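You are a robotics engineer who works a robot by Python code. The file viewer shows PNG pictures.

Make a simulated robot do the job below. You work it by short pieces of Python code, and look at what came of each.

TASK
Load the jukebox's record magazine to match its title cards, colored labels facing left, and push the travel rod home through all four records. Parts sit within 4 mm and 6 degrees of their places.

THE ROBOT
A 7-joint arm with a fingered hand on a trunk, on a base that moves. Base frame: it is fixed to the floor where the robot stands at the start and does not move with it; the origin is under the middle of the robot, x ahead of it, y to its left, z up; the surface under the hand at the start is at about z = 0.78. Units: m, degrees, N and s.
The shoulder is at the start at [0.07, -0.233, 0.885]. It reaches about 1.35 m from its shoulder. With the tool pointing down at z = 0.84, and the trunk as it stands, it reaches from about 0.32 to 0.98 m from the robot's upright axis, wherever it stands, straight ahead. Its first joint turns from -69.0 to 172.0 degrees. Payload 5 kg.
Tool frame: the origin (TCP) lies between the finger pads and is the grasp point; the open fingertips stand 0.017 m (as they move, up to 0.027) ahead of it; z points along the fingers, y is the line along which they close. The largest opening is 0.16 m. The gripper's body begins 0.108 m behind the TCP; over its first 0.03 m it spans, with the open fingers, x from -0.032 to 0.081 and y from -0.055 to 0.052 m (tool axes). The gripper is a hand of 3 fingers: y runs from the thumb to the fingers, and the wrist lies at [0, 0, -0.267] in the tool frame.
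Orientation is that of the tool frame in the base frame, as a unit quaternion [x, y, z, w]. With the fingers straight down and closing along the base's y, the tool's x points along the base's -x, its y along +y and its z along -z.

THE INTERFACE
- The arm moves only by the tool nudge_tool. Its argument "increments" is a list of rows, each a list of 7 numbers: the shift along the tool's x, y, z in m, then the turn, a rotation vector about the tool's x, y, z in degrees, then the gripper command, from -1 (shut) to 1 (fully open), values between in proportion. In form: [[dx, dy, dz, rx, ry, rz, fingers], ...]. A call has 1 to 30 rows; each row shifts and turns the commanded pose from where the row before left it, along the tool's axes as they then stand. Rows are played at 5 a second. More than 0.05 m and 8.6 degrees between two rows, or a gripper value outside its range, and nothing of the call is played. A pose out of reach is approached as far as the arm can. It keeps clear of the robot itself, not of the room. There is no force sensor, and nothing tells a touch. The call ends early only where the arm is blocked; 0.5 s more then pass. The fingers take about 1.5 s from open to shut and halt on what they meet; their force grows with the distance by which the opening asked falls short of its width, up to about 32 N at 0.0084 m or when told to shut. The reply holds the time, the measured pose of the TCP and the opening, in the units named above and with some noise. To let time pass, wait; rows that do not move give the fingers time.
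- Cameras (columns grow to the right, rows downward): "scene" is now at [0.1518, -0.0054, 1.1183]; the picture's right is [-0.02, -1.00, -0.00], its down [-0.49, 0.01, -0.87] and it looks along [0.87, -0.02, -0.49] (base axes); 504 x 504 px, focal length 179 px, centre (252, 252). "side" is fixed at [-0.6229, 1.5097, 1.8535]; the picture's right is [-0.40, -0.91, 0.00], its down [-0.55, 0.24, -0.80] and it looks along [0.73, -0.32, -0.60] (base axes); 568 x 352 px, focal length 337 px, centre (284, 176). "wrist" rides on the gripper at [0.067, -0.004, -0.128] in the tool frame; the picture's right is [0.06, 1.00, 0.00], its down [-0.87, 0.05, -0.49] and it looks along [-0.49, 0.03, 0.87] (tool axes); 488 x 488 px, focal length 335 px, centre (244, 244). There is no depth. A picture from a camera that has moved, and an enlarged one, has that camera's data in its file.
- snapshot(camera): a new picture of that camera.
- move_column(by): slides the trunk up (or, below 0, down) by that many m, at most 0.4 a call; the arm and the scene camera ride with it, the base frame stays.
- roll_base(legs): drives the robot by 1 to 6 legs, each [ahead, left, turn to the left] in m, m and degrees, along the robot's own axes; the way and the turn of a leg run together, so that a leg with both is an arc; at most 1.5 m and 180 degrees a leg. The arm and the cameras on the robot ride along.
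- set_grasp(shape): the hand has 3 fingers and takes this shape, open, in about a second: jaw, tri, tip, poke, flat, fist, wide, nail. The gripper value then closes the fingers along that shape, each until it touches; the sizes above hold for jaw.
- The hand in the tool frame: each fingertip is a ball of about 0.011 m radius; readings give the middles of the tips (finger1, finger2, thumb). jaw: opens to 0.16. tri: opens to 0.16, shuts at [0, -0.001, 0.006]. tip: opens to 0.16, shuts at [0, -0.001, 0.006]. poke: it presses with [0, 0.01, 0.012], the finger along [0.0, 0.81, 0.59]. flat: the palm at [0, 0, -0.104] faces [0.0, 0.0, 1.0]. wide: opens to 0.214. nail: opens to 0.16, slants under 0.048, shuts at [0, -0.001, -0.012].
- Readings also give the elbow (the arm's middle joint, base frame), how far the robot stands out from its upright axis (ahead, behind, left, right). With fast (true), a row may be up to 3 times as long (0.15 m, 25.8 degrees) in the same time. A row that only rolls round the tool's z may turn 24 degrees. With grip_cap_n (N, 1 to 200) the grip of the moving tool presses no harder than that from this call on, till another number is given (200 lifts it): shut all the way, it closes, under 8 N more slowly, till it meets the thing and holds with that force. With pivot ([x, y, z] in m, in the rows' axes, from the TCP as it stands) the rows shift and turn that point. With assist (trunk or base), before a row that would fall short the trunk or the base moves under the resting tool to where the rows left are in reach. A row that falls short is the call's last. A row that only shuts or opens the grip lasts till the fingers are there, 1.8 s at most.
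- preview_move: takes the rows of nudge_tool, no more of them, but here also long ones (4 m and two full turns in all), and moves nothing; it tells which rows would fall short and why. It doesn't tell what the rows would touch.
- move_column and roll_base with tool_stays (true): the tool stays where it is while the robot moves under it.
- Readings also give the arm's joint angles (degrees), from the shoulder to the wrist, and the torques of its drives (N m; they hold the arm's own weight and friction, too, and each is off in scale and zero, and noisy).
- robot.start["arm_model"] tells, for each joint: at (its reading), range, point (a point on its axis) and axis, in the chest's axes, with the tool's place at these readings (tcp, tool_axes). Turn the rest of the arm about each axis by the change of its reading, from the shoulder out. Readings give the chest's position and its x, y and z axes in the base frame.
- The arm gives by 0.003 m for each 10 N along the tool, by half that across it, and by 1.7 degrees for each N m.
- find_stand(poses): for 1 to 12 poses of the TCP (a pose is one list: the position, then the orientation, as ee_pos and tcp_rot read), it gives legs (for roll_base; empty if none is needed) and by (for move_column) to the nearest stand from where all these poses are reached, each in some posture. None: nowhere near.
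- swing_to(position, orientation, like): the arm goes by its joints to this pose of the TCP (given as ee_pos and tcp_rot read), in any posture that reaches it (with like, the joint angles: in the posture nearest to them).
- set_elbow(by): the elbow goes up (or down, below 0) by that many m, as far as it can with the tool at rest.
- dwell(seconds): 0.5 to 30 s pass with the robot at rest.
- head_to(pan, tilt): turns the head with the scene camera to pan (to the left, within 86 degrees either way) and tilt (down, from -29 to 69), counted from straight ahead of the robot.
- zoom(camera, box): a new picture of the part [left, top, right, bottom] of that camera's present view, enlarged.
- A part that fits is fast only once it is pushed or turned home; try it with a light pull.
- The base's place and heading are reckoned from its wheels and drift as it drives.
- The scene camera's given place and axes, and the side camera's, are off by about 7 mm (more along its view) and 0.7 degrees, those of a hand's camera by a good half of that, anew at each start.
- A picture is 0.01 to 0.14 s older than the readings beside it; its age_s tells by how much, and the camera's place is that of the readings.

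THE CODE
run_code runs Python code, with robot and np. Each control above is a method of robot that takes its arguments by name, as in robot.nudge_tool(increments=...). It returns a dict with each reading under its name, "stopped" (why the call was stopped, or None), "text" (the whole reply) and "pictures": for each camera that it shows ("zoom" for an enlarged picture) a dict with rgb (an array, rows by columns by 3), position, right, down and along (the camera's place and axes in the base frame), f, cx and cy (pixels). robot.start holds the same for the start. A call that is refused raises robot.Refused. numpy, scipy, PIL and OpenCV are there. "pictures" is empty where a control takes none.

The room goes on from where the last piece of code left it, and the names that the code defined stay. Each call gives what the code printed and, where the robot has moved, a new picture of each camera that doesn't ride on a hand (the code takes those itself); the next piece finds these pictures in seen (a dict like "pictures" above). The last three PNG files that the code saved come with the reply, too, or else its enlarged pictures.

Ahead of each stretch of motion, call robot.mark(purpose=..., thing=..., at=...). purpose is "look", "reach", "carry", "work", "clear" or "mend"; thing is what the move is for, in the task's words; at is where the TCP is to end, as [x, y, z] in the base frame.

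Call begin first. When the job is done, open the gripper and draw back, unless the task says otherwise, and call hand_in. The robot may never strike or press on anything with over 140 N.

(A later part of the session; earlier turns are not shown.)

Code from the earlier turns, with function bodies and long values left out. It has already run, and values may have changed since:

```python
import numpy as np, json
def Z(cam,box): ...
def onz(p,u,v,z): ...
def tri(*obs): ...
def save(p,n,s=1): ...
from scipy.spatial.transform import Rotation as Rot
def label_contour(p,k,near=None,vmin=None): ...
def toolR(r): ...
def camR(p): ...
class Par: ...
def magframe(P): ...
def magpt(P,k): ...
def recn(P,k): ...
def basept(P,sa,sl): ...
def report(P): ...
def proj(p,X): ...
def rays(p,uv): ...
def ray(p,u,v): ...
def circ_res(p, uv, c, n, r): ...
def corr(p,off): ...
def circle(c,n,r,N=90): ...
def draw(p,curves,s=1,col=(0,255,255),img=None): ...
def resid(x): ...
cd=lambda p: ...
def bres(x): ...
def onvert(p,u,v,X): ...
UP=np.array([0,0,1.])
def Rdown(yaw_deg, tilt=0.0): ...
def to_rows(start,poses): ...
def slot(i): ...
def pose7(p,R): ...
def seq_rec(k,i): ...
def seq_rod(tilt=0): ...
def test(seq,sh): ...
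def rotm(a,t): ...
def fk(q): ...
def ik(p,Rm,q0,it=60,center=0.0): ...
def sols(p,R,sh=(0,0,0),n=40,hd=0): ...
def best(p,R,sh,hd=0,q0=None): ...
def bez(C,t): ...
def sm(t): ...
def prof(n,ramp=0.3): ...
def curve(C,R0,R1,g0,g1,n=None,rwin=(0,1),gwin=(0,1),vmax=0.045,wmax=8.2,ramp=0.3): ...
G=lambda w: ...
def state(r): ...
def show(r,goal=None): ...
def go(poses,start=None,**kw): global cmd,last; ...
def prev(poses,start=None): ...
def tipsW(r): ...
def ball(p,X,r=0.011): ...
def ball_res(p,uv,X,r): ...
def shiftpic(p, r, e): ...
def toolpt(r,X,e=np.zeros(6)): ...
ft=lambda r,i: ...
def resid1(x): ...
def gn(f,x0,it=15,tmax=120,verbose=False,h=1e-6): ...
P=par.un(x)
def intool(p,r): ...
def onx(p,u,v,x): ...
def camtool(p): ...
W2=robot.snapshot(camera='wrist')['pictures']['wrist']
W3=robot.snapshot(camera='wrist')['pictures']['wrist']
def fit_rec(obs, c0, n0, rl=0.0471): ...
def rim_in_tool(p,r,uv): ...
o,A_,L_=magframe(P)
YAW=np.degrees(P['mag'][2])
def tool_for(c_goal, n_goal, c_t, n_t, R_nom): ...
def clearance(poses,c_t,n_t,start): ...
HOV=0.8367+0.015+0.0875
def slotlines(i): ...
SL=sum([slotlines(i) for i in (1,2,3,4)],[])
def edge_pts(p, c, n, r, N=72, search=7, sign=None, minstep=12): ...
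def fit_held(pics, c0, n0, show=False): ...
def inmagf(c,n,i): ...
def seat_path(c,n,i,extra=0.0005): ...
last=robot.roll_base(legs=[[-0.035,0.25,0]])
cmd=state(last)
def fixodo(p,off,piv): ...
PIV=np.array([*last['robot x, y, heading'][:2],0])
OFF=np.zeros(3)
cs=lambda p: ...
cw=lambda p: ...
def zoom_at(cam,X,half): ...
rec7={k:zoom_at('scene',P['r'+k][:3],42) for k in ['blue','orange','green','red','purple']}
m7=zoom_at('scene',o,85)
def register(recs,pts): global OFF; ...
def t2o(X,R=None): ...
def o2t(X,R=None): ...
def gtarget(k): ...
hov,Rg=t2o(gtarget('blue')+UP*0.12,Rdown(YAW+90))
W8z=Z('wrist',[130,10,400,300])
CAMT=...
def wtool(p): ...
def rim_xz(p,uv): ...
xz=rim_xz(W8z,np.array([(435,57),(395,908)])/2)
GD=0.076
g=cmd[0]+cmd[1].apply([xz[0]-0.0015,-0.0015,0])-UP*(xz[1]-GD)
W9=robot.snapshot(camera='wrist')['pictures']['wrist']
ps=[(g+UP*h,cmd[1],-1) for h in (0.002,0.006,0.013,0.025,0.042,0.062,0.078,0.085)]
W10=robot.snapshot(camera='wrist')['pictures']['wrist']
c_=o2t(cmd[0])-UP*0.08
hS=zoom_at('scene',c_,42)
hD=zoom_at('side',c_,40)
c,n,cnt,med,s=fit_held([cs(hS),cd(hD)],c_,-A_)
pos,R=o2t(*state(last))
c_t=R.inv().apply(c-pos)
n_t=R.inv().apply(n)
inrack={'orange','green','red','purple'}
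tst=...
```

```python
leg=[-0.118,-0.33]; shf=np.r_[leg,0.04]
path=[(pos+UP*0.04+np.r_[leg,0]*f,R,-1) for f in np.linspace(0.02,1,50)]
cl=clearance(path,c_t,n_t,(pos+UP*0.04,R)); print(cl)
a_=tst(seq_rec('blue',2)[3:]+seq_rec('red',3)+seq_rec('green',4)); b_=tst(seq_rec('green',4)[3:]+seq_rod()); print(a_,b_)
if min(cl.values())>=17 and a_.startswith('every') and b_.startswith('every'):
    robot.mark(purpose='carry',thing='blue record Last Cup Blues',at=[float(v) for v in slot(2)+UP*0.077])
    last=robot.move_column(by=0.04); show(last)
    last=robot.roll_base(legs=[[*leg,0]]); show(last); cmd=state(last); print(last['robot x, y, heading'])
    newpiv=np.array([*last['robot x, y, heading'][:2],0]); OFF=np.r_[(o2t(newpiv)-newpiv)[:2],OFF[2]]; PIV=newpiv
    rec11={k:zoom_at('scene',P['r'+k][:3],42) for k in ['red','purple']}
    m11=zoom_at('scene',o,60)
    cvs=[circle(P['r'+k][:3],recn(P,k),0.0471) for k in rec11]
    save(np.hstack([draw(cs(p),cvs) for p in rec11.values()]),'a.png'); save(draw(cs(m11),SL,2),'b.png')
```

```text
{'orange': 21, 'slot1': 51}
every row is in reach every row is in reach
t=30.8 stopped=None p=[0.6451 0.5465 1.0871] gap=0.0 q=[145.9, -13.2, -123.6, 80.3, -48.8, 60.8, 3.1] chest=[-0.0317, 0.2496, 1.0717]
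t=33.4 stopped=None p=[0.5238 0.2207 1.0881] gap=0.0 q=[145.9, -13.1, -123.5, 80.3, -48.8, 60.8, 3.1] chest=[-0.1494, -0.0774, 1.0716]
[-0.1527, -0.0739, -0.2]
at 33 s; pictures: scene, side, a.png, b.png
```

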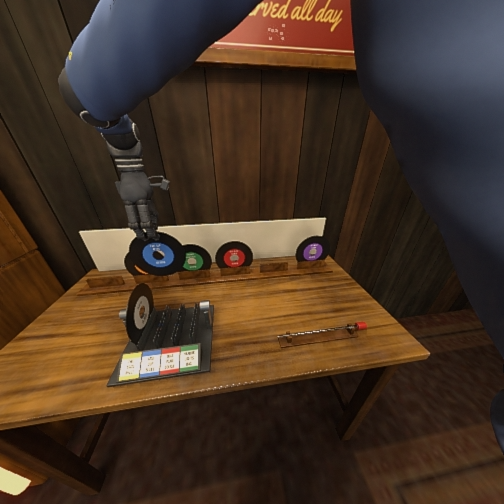

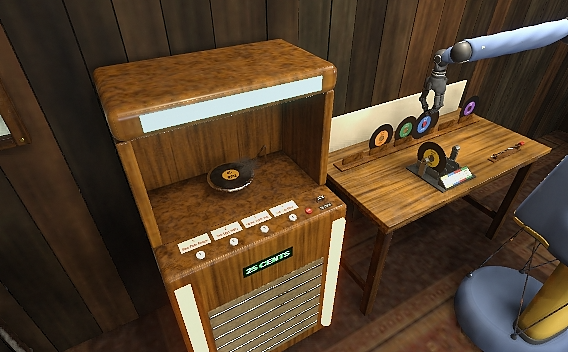

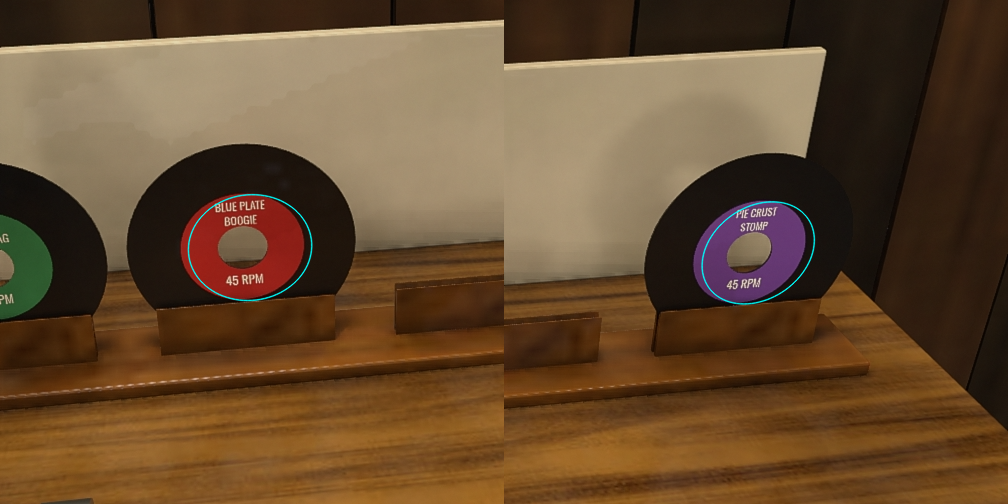

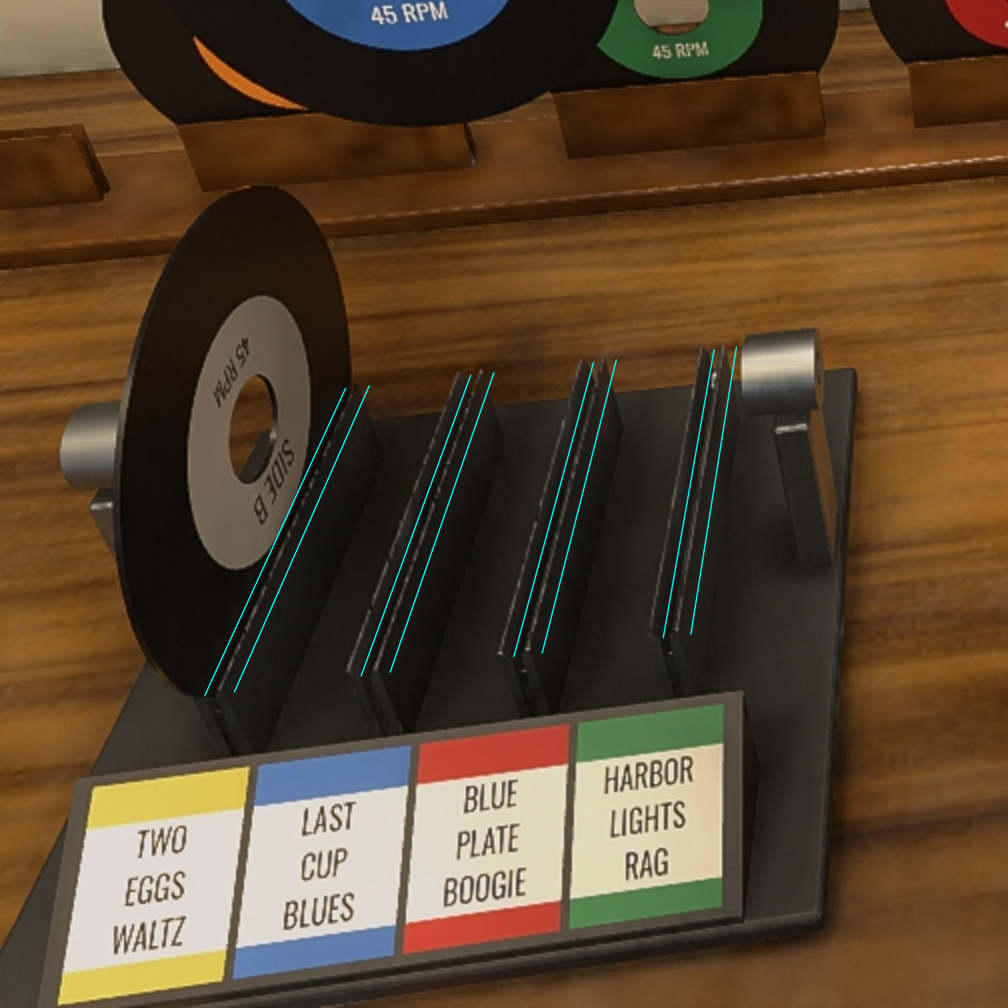

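```python
pts=[(m11,magpt(P,k),np.array(uv)/2) for k,uv in [('2nl',(347,673)),('2nr',(376,670)),('3nl',(499,654)),('3nr',(528,650)),('4nl',(650,634)),('4nr',(678,631)),('2fl',(459,374)),('2fr',(481,371)),('3fl',(582,361)),('3fr',(604,359)),('4fl',(702,349)),('4fr',(724,347))]]
register(rec11,pts); register(rec11,pts)
pos,R=o2t(*state(last))
c_=pos+R.apply(c_t)
hS=zoom_at('scene',c_,42); hD=zoom_at('side',c_,40)
c,n,cnt,med,s=fit_held([cs(hS),cd(hD)],c_,R.apply(n_t)); print(cnt,med,R.inv().apply(c-pos),R.inv().apply(n))
c_t=(c_t+R.inv().apply(c-pos))/2; n_t=n_t+R.inv().apply(n); n_t/=np.linalg.norm(n_t)
cg=slot(2).copy(); cg[2]=HOV
ph,Rh=tool_for(cg,L_,c_t,n_t,Rdown(YAW))
ps=curve([pos,ph+UP*0.07+A_*0.05,ph],R,Rh,-1,-1,rwin=(0,0.65),ramp=0.2)
print(len(ps),clearance(ps,c_t,n_t,(pos,R)))
O=lambda ps:[(*t2o(p,R_),g_) for p,R_,g_ in ps]
print(prev(O(ps)))
```

```text
OFF [-0.0019 -0.0002 -0.0047] +- [0.0002 0.0005 0.0007] median 0.10692938709355512 [36, 36] [ 0.1  0.5  0.1  0.   0.6  0.1  0.2  0.4 -0.5  0.7 -0.7  0.4 -0.3 -0.4
  0.6 -0.  -0.4 -0.4  0.1 -0.7 -0.1 -0.9  0.2 -1.1]
OFF [-0.0019 -0.0002 -0.0048] +- [0.0002 0.0005 0.0007] median 0.11913440872730174 [36, 36] [ 0.1  0.5  0.1  0.   0.6  0.2  0.2  0.4 -0.5  0.7 -0.7  0.4 -0.3 -0.4
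  0.6 -0.  -0.4 -0.4  0.1 -0.7 -0.1 -0.9  0.2 -1.1]
[72, 72] 0.3046266844406054 [-0.     -0.0036  0.0774] [0.0341 0.9985 0.0423]
21 {'walls': 15, 'slot1': 32}
every row is in reach
at 33 s; pictures: scene, side, 204_zoom.png, 206_zoom.png
```

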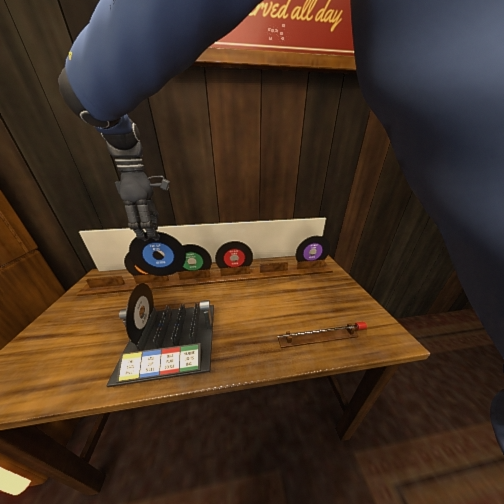

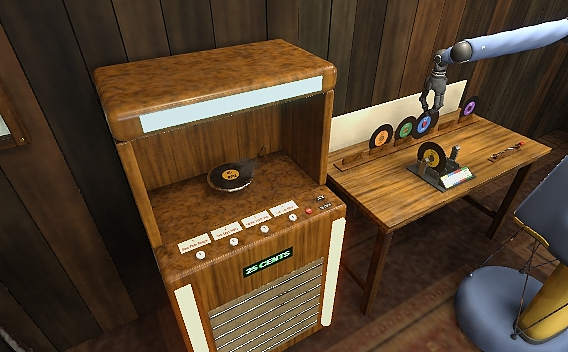

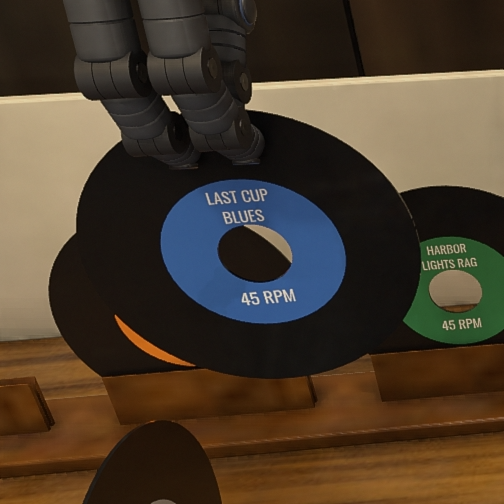

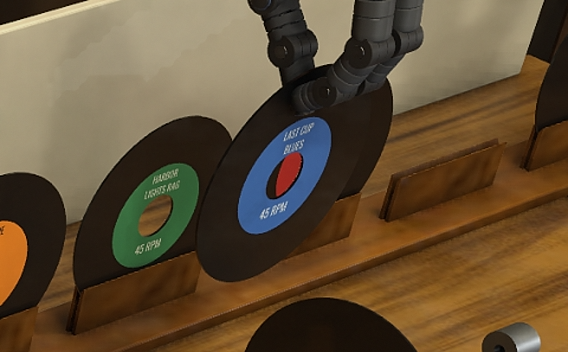

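```python
ps=curve([pos,ph+UP*0.07+A_*0.04,ph],R,Rh,-1,-1,rwin=(0,0.85),ramp=0.15)
cl=clearance(ps,c_t,n_t,(pos,R)); print(len(ps),cl); assert cl['slot1']>22
robot.mark(purpose='carry',thing='blue record Last Cup Blues',at=[float(v) for v in t2o(ph-UP*(HOV-0.8853))])
go(O(ps),start=state(last))
def look_held(i,cg,n0=None):
    global hS,hD,hW
    hS=zoom_at('scene',cg-UP*0.02,55); hD=zoom_at('side',cg-UP*0.02,46); hW=Z('wrist',[120,10,350,240])
    c,n,cnt,med,s=fit_held([cs(hS),cd(hD)],cg,L_ if n0 is None else n0); print(cnt,round(med,2),inmagf(c,n,i))
    save(draw(cw(hW),SL+[circle(c-n*0.001,n,0.0875)],2),'a.png'); save(draw(cs(hS),SL+[circle(c-n*0.001,n,r) for r in (0.0875,0.0471)],2),'b.png'); save(draw(cd(hD),[circle(c+n*0.001,n,r) for r in (0.0875,0.0471)],2),'c.png')
    return c,n
c,n=look_held(2,cg)
```

```text
15 {'walls': 15, 'slot1': 22}
Traceback (most recent call last):
  File "code44", line 3, in <module>
    cl=clearance(ps,c_t,n_t,(pos,R)); print(len(ps),cl); assert cl['slot1']>22
                                                                ^^^^^^^^^^^^^^
AssertionError
at 33 s; pictures: none, as the robot has not moved
```

```python
ps=curve([pos,ph+UP*0.08+A_*0.05,ph],R,Rh,-1,-1,rwin=(0,0.75),ramp=0.15)
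cl=clearance(ps,c_t,n_t,(pos,R)); print(len(ps),cl); assert cl['slot1']>25
robot.mark(purpose='carry',thing='blue record Last Cup Blues',at=[float(v) for v in t2o(ph-UP*(HOV-0.8853))])
go(O(ps),start=state(last))
def look_held(i,cg,n0=None):
    global hS,hD,hW
    hS=zoom_at('scene',cg-UP*0.02,55); hD=zoom_at('side',cg-UP*0.02,46); hW=Z('wrist',[120,10,350,240])
    c,n,cnt,med,s=fit_held([cs(hS),cd(hD)],cg,L_ if n0 is None else n0); print(cnt,round(med,2),inmagf(c,n,i))
    save(draw(cw(hW),SL+[circle(c-n*0.001,n,0.0875)],2),'a.png'); save(draw(cs(hS),SL+[circle(c-n*0.001,n,r) for r in (0.0875,0.0471)],2),'b.png'); save(draw(cd(hD),[circle(c+n*0.001,n,r) for r in (0.0875,0.0471)],2),'c.png')
    return c,n
c,n=look_held(2,cg)
```

```text
17 {'walls': 15, 'slot1': 27}
t=37.8 stopped=None p=[0.4038 0.2004 1.0168] gap=0.0 q=[131.2, -2.4, -98.4, 99.3, -69.2, 38.2, 101.4] chest=[-0.1487, -0.0783, 1.0716]
  err mm=[ 0.7 -0.8  0.3] deg=[ 0.04 -0.14  0.31]
[72, 44] 0.19 centre along -0.3 left -0.7 up 53.3 mm; yaw 0.85 lean -0.35 deg; bottom left -1.2 mm
at 38 s; pictures: scene, side, a.png, b.png, c.png
```

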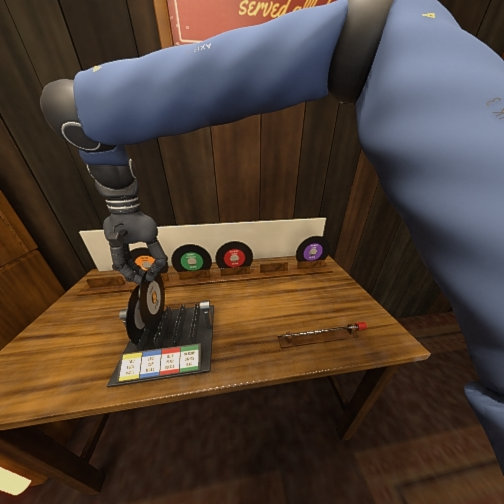

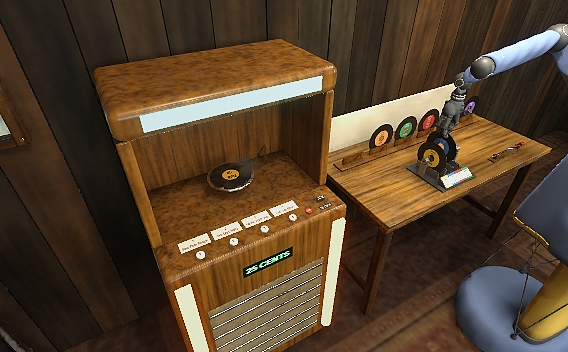

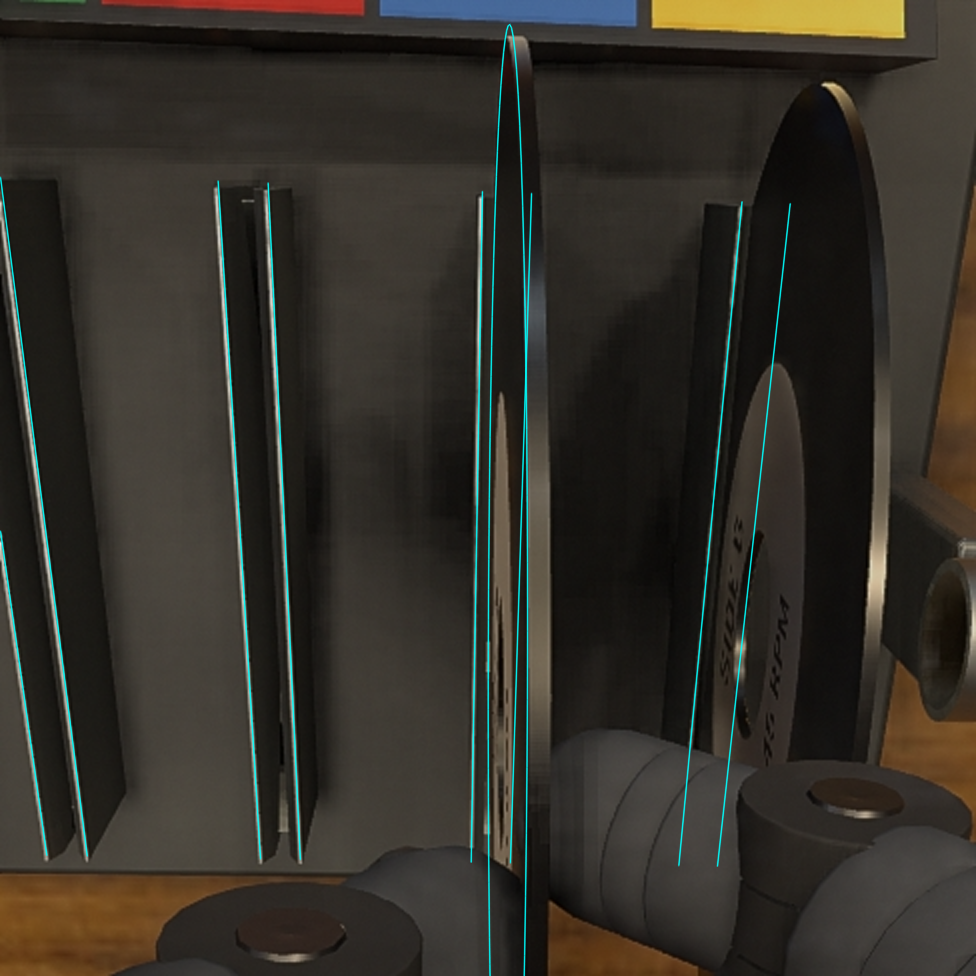

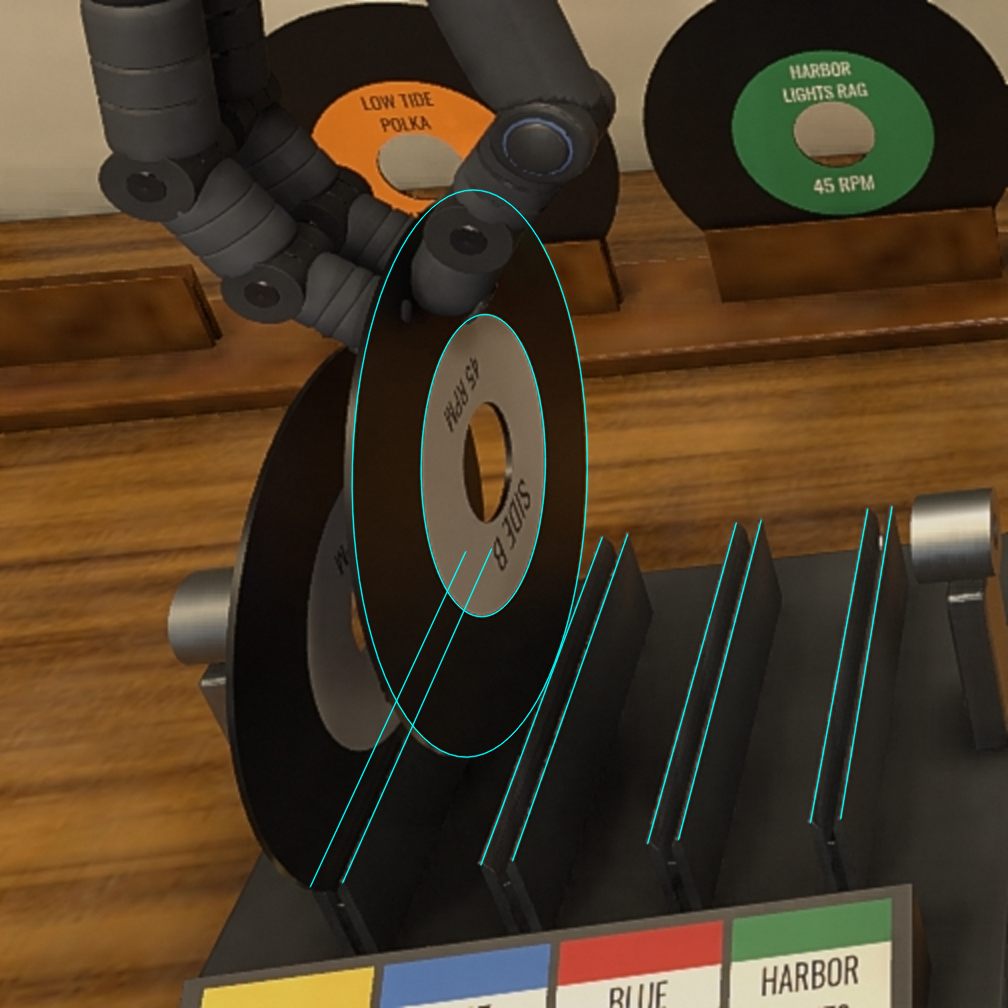

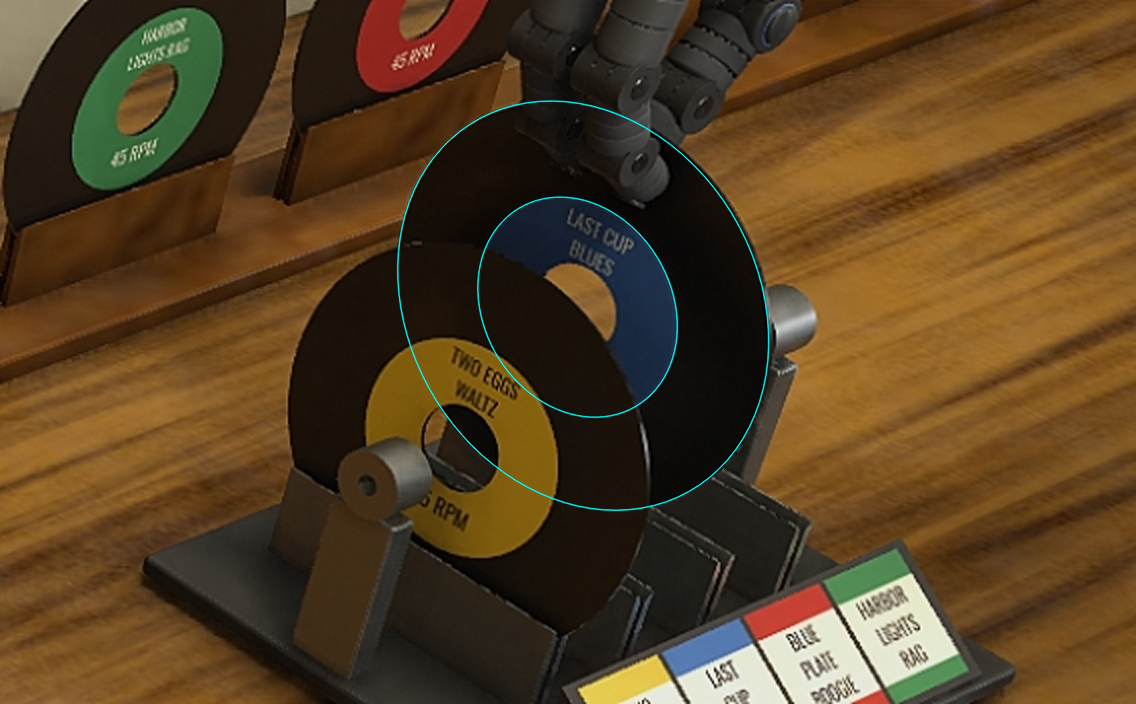

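```python
def ona(p,u,v,a):
    o_,d=ray(p,u,v); X=o_+d*(a-(o_-o)@A_)/(d@A_); return np.array([(X-o)@L_,X[2]])
k0=ona(cs(hS),262/2,293/2,-0.027); k1=ona(cs(hS),222/2,293/2,-0.026); t0_=ona(cs(hS),468/2,240/2,-0.012)
rc=np.array([(c-o)@L_,c[2]])
print('finger knuckle rel. record centre',k0-rc,'radius',np.linalg.norm(k1-k0),'thumb',t0_-rc)
```

```text
finger knuckle rel. record centre [0.0271 0.0909] radius 0.010637355179424903 thumb [-0.0227  0.0929]
at 38 s; pictures: none, as the robot has not moved
```

```python
def seat_path(c,n,i,extra=0.0008):
    p0,R0=o2t(*cmd); ax=np.cross(n,L_); dR=Rot.from_rotvec(ax)
    cg=slot(i).copy(); h=c[2]-cg[2]+extra; cg[2]=c[2]
    p1=cg+dR.apply(p0-c)
    return O([(p0+(p1-p0)*fc-UP*h*fz,Rot.from_rotvec(ax*fc)*R0,-1) for fz,fc in ((0.05,0.6),(0.15,1),(0.3,1),(0.48,1),(0.66,1),(0.82,1),(0.93,1),(1,1))])
ps=seat_path(c,n,2)
robot.mark(purpose='carry',thing='blue record Last Cup Blues',at=[float(v) for v in ps[-1][0]])
go(ps)
c,n=look_held(2,slot(2))
save(robot.snapshot(camera='wrist')['pictures']['wrist'],'a.png',2)
```

```text
t=39.7 stopped=None p=[0.4053 0.2021 0.9632] gap=0.0 q=[127.7, -2.9, -99.7, 101.6, -67.3, 33.6, 104.4] chest=[-0.1484, -0.0771, 1.0722]
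  err mm=[1.9 0.7 0.8] deg=[-0.31 -0.05  0.36]
[70, 27] 0.23 centre along -1.9 left -0.2 up 1.4 mm; yaw 0.44 lean -0.31 deg; bottom left -0.7 mm
at 40 s; pictures: scene, side, b.png, c.png, a.png
```

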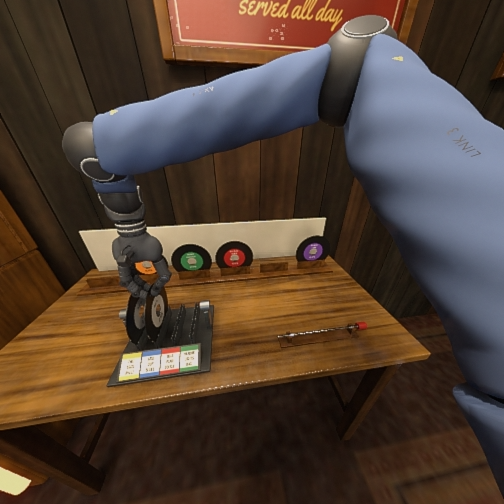

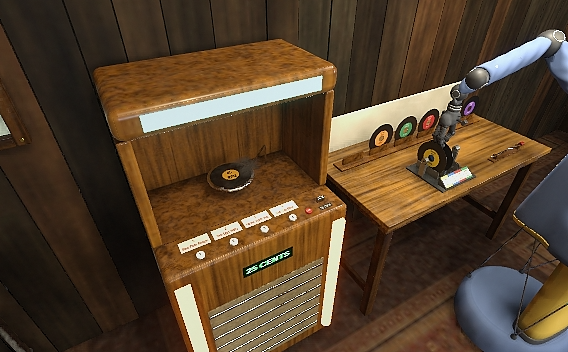

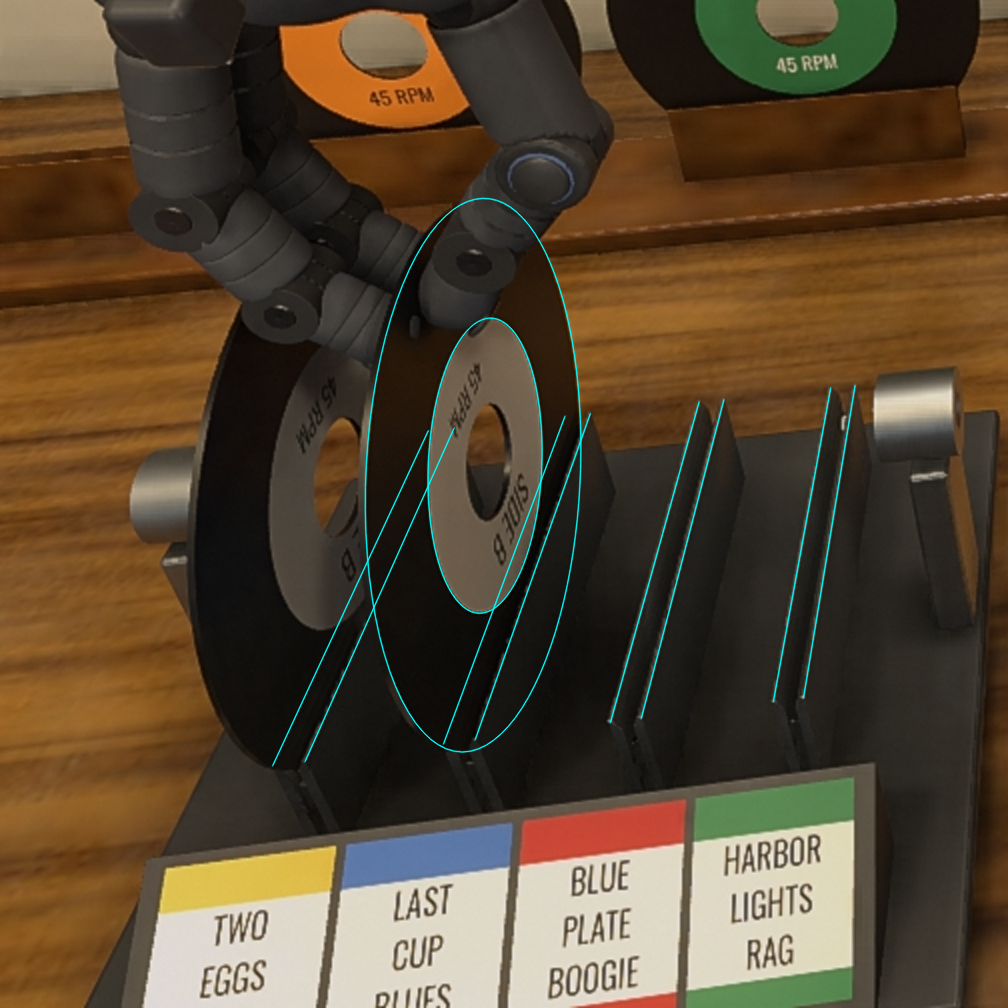

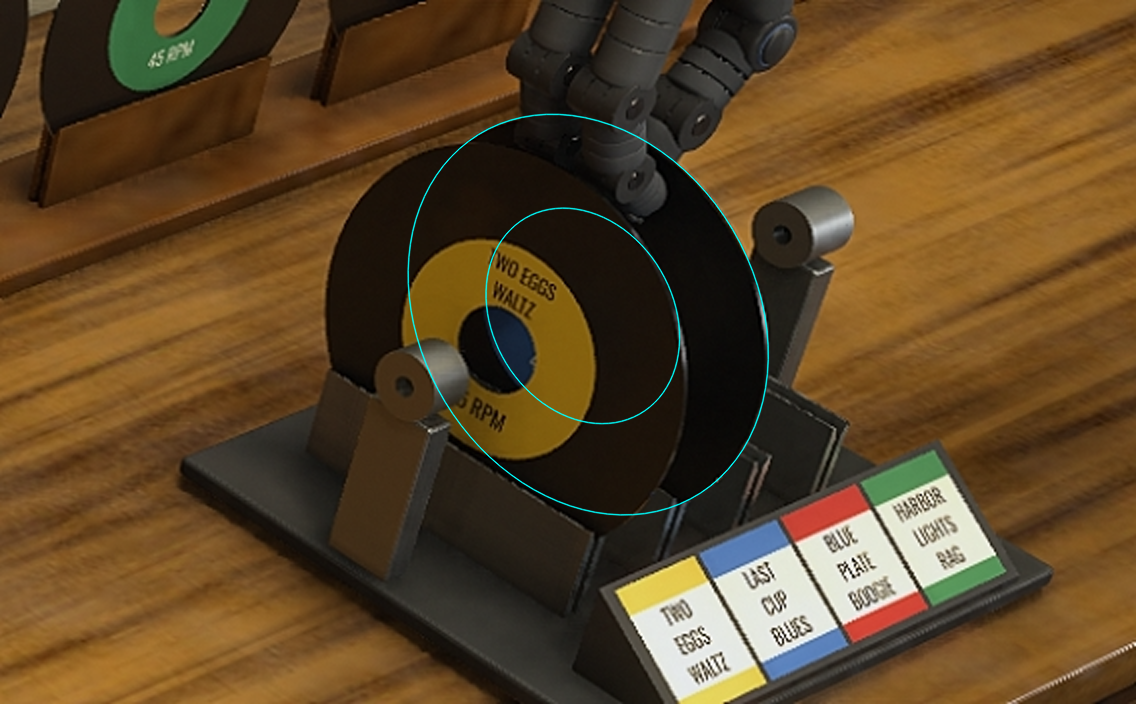

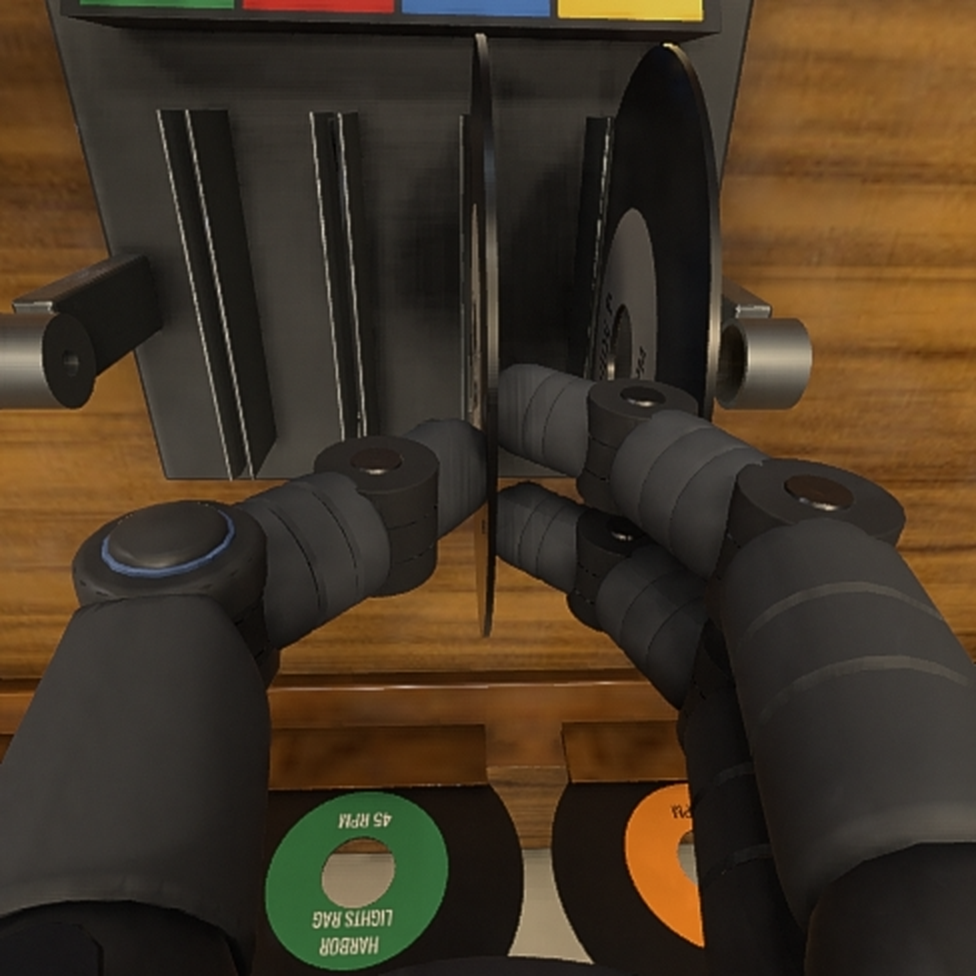

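```python
def release_path():
    p0,R0=cmd; Lo=t2o(L_)-t2o(np.zeros(3))
    return [(p0-Lo*0.001,R0,G(0.010)),(p0-Lo*0.003,R0,G(0.010)),(p0-Lo*0.003+UP*0.006,R0,G(0.010)),(p0-Lo*0.003+UP*0.02,R0,G(0.012))]
rp=release_path()
robot.mark(purpose='clear',thing='blue record Last Cup Blues',at=[float(v) for v in rp[-1][0]+UP*0.025])
hov,Rg=t2o(gtarget('red')+UP*0.12,Rdown(YAW+90))
rp.append((rp[-1][0]+UP*0.022,rp[-1][1],G(0.02)))
ps=curve([rp[-1][0],rp[-1][0]+UP*0.06,hov+UP*0.06,hov],rp[-1][1],Rg,G(0.02),G(0.035),rwin=(0.03,0.97),gwin=(0,0.3),ramp=0.2)
print(len(ps),prev(rp+ps))
go(rp)
robot.mark(purpose='reach',thing='red record Blue Plate Boogie',at=[float(v) for v in hov-UP*0.044])
go(ps)
Wz=Z('wrist',[130,10,400,300])
save(draw(cw(Wz),[circle(P['rred'][:3]+A_*0.001,recn(P,'red'),0.0875)],2),'a.png')
hS=zoom_at('scene',slot(2),50)
c,n,cnt,med,s=fit_held([cs(hS)],slot(2),L_); print(cnt,round(med,2),inmagf(c,n,2),s)
save(draw(cs(hS),SL+[circle(slot(2)-L_*0.001,L_,r) for r in (0.0875,0.0471)],2),'b.png')
```

```text
14 every row is in reach
t=41.8 stopped=None p=[0.4049 0.1975 1.0049] gap=0.0204 q=[130.4, -2.0, -98.5, 100.3, -68.7, 37.0, 102.9] chest=[-0.1489, -0.0771, 1.0724]
  err mm=[ 1.2 -0.9  0.5] deg=[-0.07 -0.26  0.24]
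t=45.1 stopped=None p=[ 0.7117 -0.0172  1.0063] gap=0.0351 q=[132.2, 1.1, -130.9, 75.3, -63.1, 50.0, -26.0] chest=[-0.1481, -0.0782, 1.072]
  err mm=[ 2.5 -2.   0.8] deg=[0.   0.   0.18]
[72] 0.07 centre along -0.3 left 0.8 up 0.3 mm; yaw 0.26 lean -0.91 deg; bottom left -0.6 mm [0.0006 0.0004 0.0007 0.0014 0.0014]
at 45 s; pictures: scene, side, a.png, b.png
```

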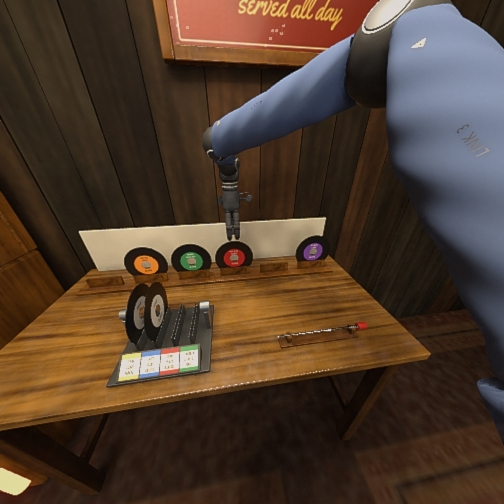

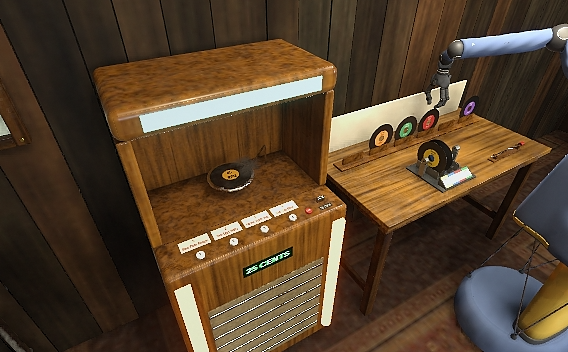

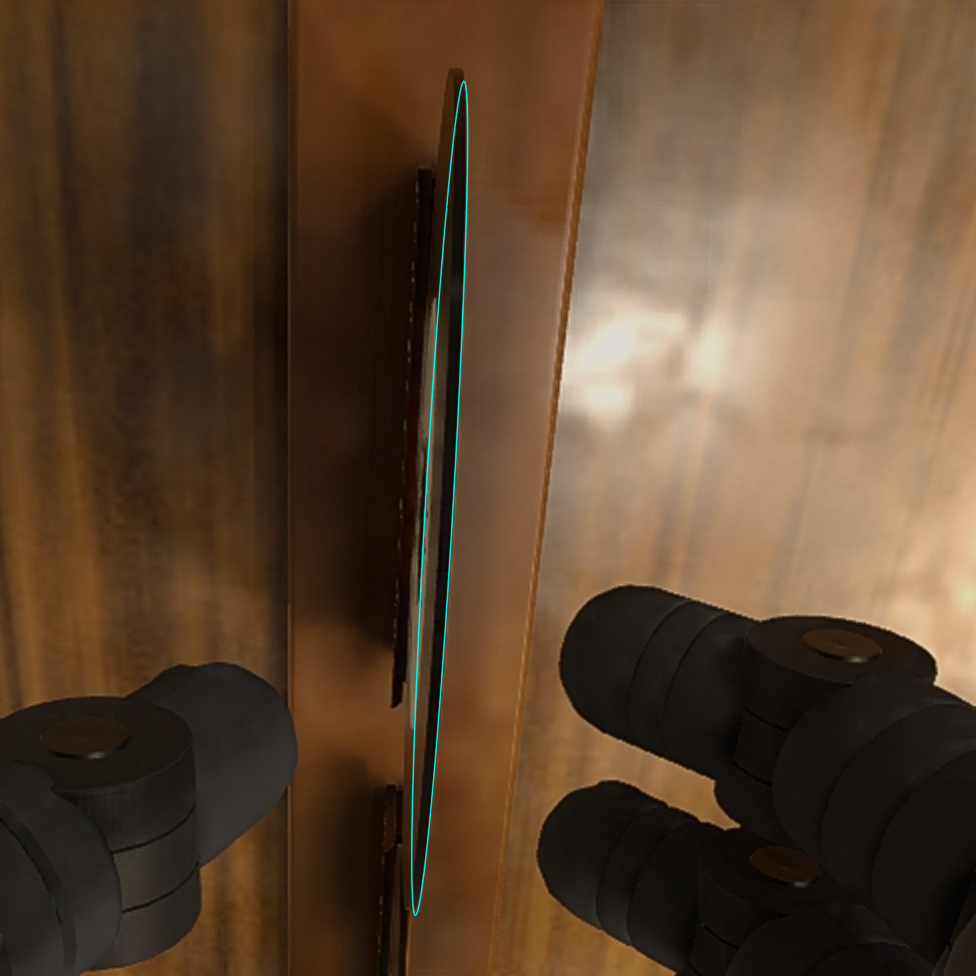

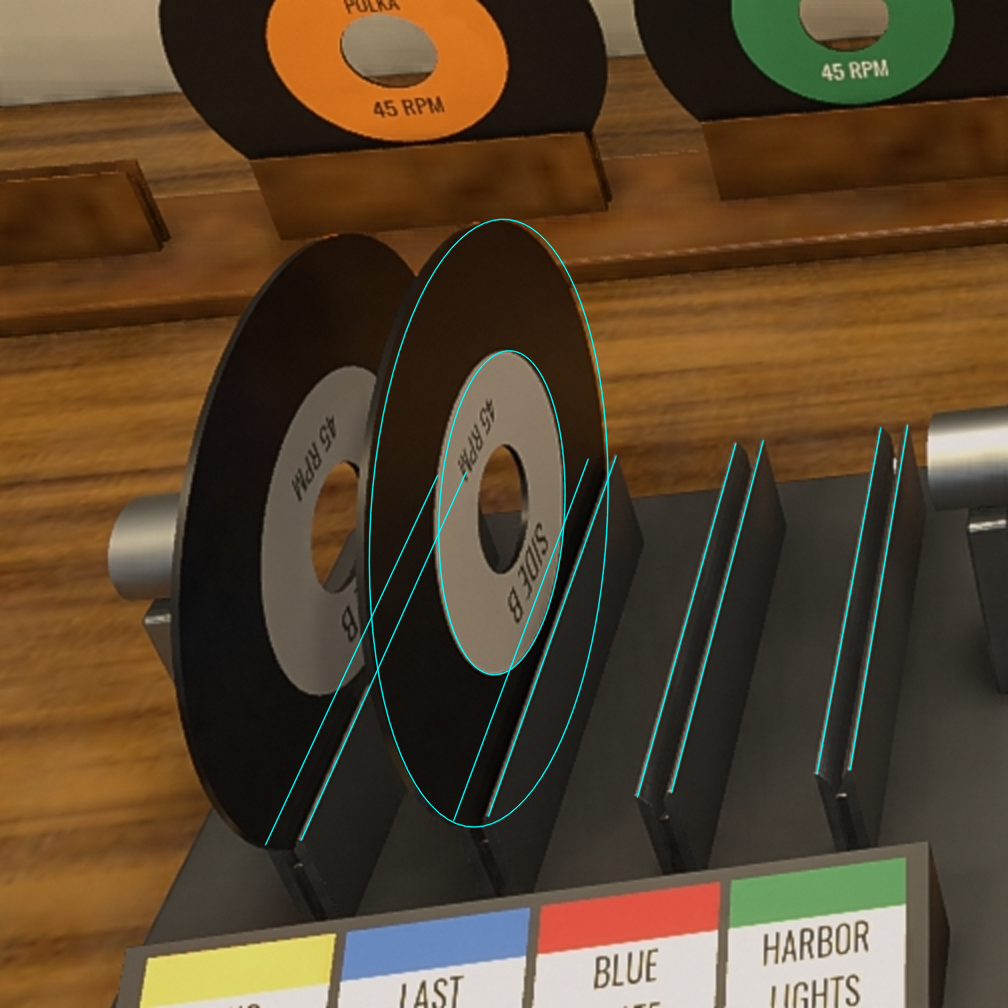

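```python
def pick(k,name,i,ext,dy):
    global c_t,n_t,pos,R,inrack
    xz=rim_xz(Wz,np.array(ext)/2); print(xz)
    g=cmd[0]+cmd[1].apply([xz[0]-0.0012,dy,0])-UP*(xz[1]-GD)
    ps=curve([cmd[0],np.r_[g[:2],cmd[0][2]-0.015],g],cmd[1],cmd[1],G(0.035),G(0.02),n=5)+[(g,cmd[1],-1)]
    robot.mark(purpose='reach',thing=name,at=[float(v) for v in g])
    go(ps,grip_cap_n=20); print(last['fingertips'])
    robot.mark(purpose='carry',thing=name,at=[float(v) for v in t2o(slot(i)+UP*0.077)])
    go([(g+UP*h,cmd[1],-1) for h in (0.002,0.006,0.013,0.025,0.042,0.060,0.072)]); print(last['fingertips'])
    inrack=inrack-{k}
    pos,R=o2t(*state(last)); c_=pos+R.apply([0,-0.003,0.077])
    hS=zoom_at('scene',c_,30); hD=zoom_at('side',c_,40)
    c,n,cnt,med,s=fit_held([cs(hS),cd(hD)],c_,-A_); c_t=R.inv().apply(c-pos); n_t=R.inv().apply(n); print(cnt,med,c_t,n_t)
    save(draw(cs(hS),[circle(c,n,0.0875)],1.5),'b.png'); save(robot.snapshot(camera='wrist')['pictures']['wrist'],'a.png',1.5)
def plan_carry(i,h=0.12):
    global cg,ph
    cg=slot(i).copy(); cg[2]=HOV
    ph,Rh=tool_for(cg,L_,c_t,n_t,Rdown(YAW))
    ps=curve([pos,pos-A_*0.08+UP*0.05,ph+UP*h+A_*0.05,ph],R,Rh,-1,-1,rwin=(0.05,0.8),ramp=0.22)
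    print(len(ps),clearance(ps,c_t,n_t,(pos,R)),prev(O(ps),state(last))); return ps
pick('red','red record Blue Plate Boogie',3,[(456,69),(413,912)],0.0012)
inmag=[1,2]
ps=plan_carry(3)
```

```text
[-0.0007  0.1191]
t=47.6 stopped=None p=[ 0.7112 -0.0129  0.9614] gap=0.0008 q=[129.4, 2.0, -129.8, 77.4, -61.8, 45.9, -23.7] chest=[-0.148, -0.0782, 1.072]
  err mm=[ 3.4  0.5 -1. ] deg=[0.   0.   0.18]
[[0.0153, 0.0086, 0.0065], [-0.0146, 0.0087, 0.006], [-0.0006, -0.0099, 0.0043]]
t=49.5 stopped=None p=[ 0.7105 -0.0132  1.0346] gap=0.0 q=[133.5, 0.3, -131.0, 73.3, -65.2, 52.3, -28.1] chest=[-0.1482, -0.0782, 1.072]
  err mm=[2.7 0.2 0.2] deg=[-0.08 -0.09  0.18]
[[0.0145, 0.0088, 0.0053], [-0.0146, 0.0087, 0.006], [-0.0006, -0.0099, 0.0043]]
[72, 72] 0.16149111831025542 [ 0.0027 -0.0038  0.0752] [-0.0088  0.9983  0.0578]
18 {'postR': 39, 'walls': 15, 'green': 31, 'slot2': 50} every row is in reach
at 50 s; pictures: scene, side, b.png, a.png
```

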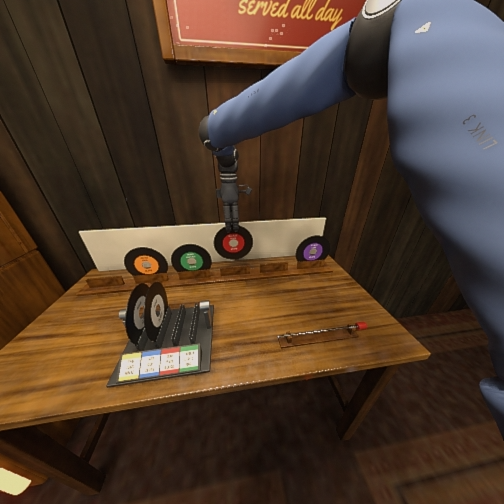

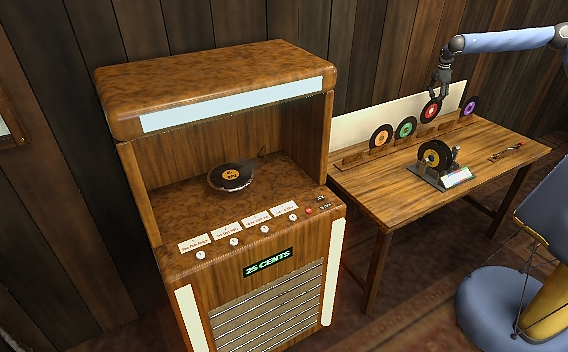

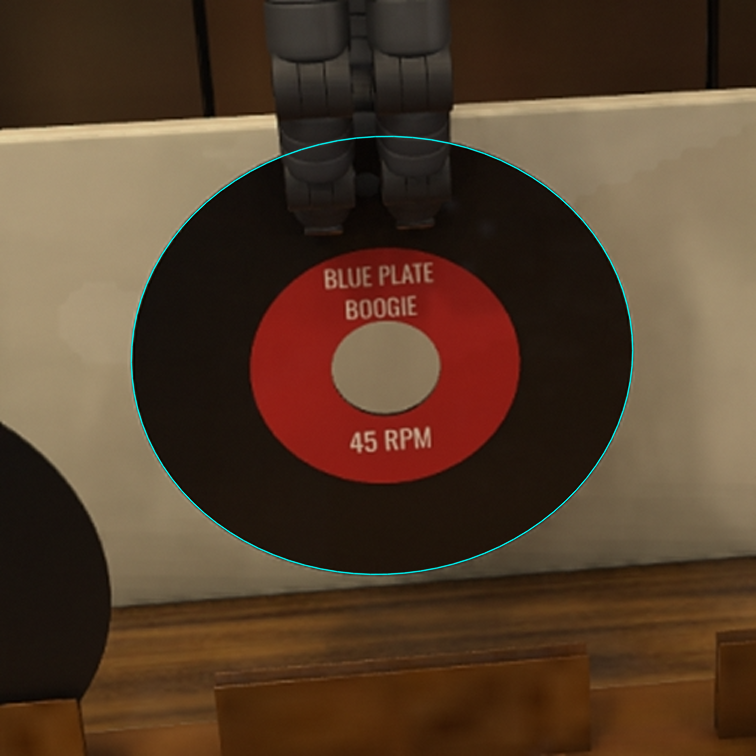

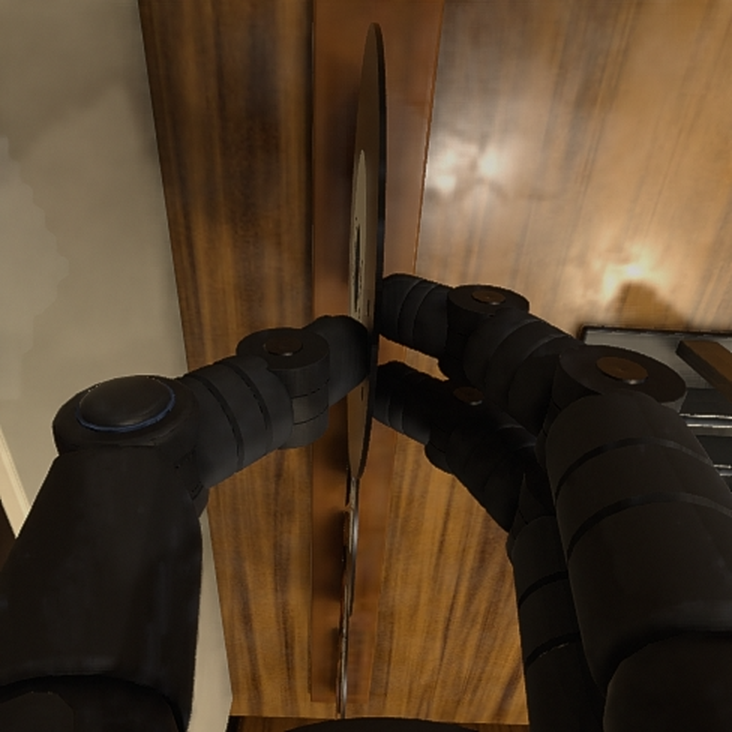

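```python
robot.mark(purpose='carry',thing='red record Blue Plate Boogie',at=[float(v) for v in t2o(ph-UP*(HOV-0.8853))])
go(O(ps),start=state(last))
c,n=look_held(3,cg)
```

```text
t=53.6 stopped=None p=[0.4117 0.1509 1.015 ] gap=0.0006 q=[131.2, 3.1, -99.3, 104.2, -67.7, 37.4, 99.4] chest=[-0.149, -0.0785, 1.0714]
  err mm=[-0.2 -0.1  0.5] deg=[0.01 0.04 0.  ]
[69, 49] 0.19 centre along -0.2 left -0.1 up 54.0 mm; yaw -0.46 lean -0.51 deg; bottom left -0.9 mm
at 54 s; pictures: scene, side, a.png, b.png, c.png
```

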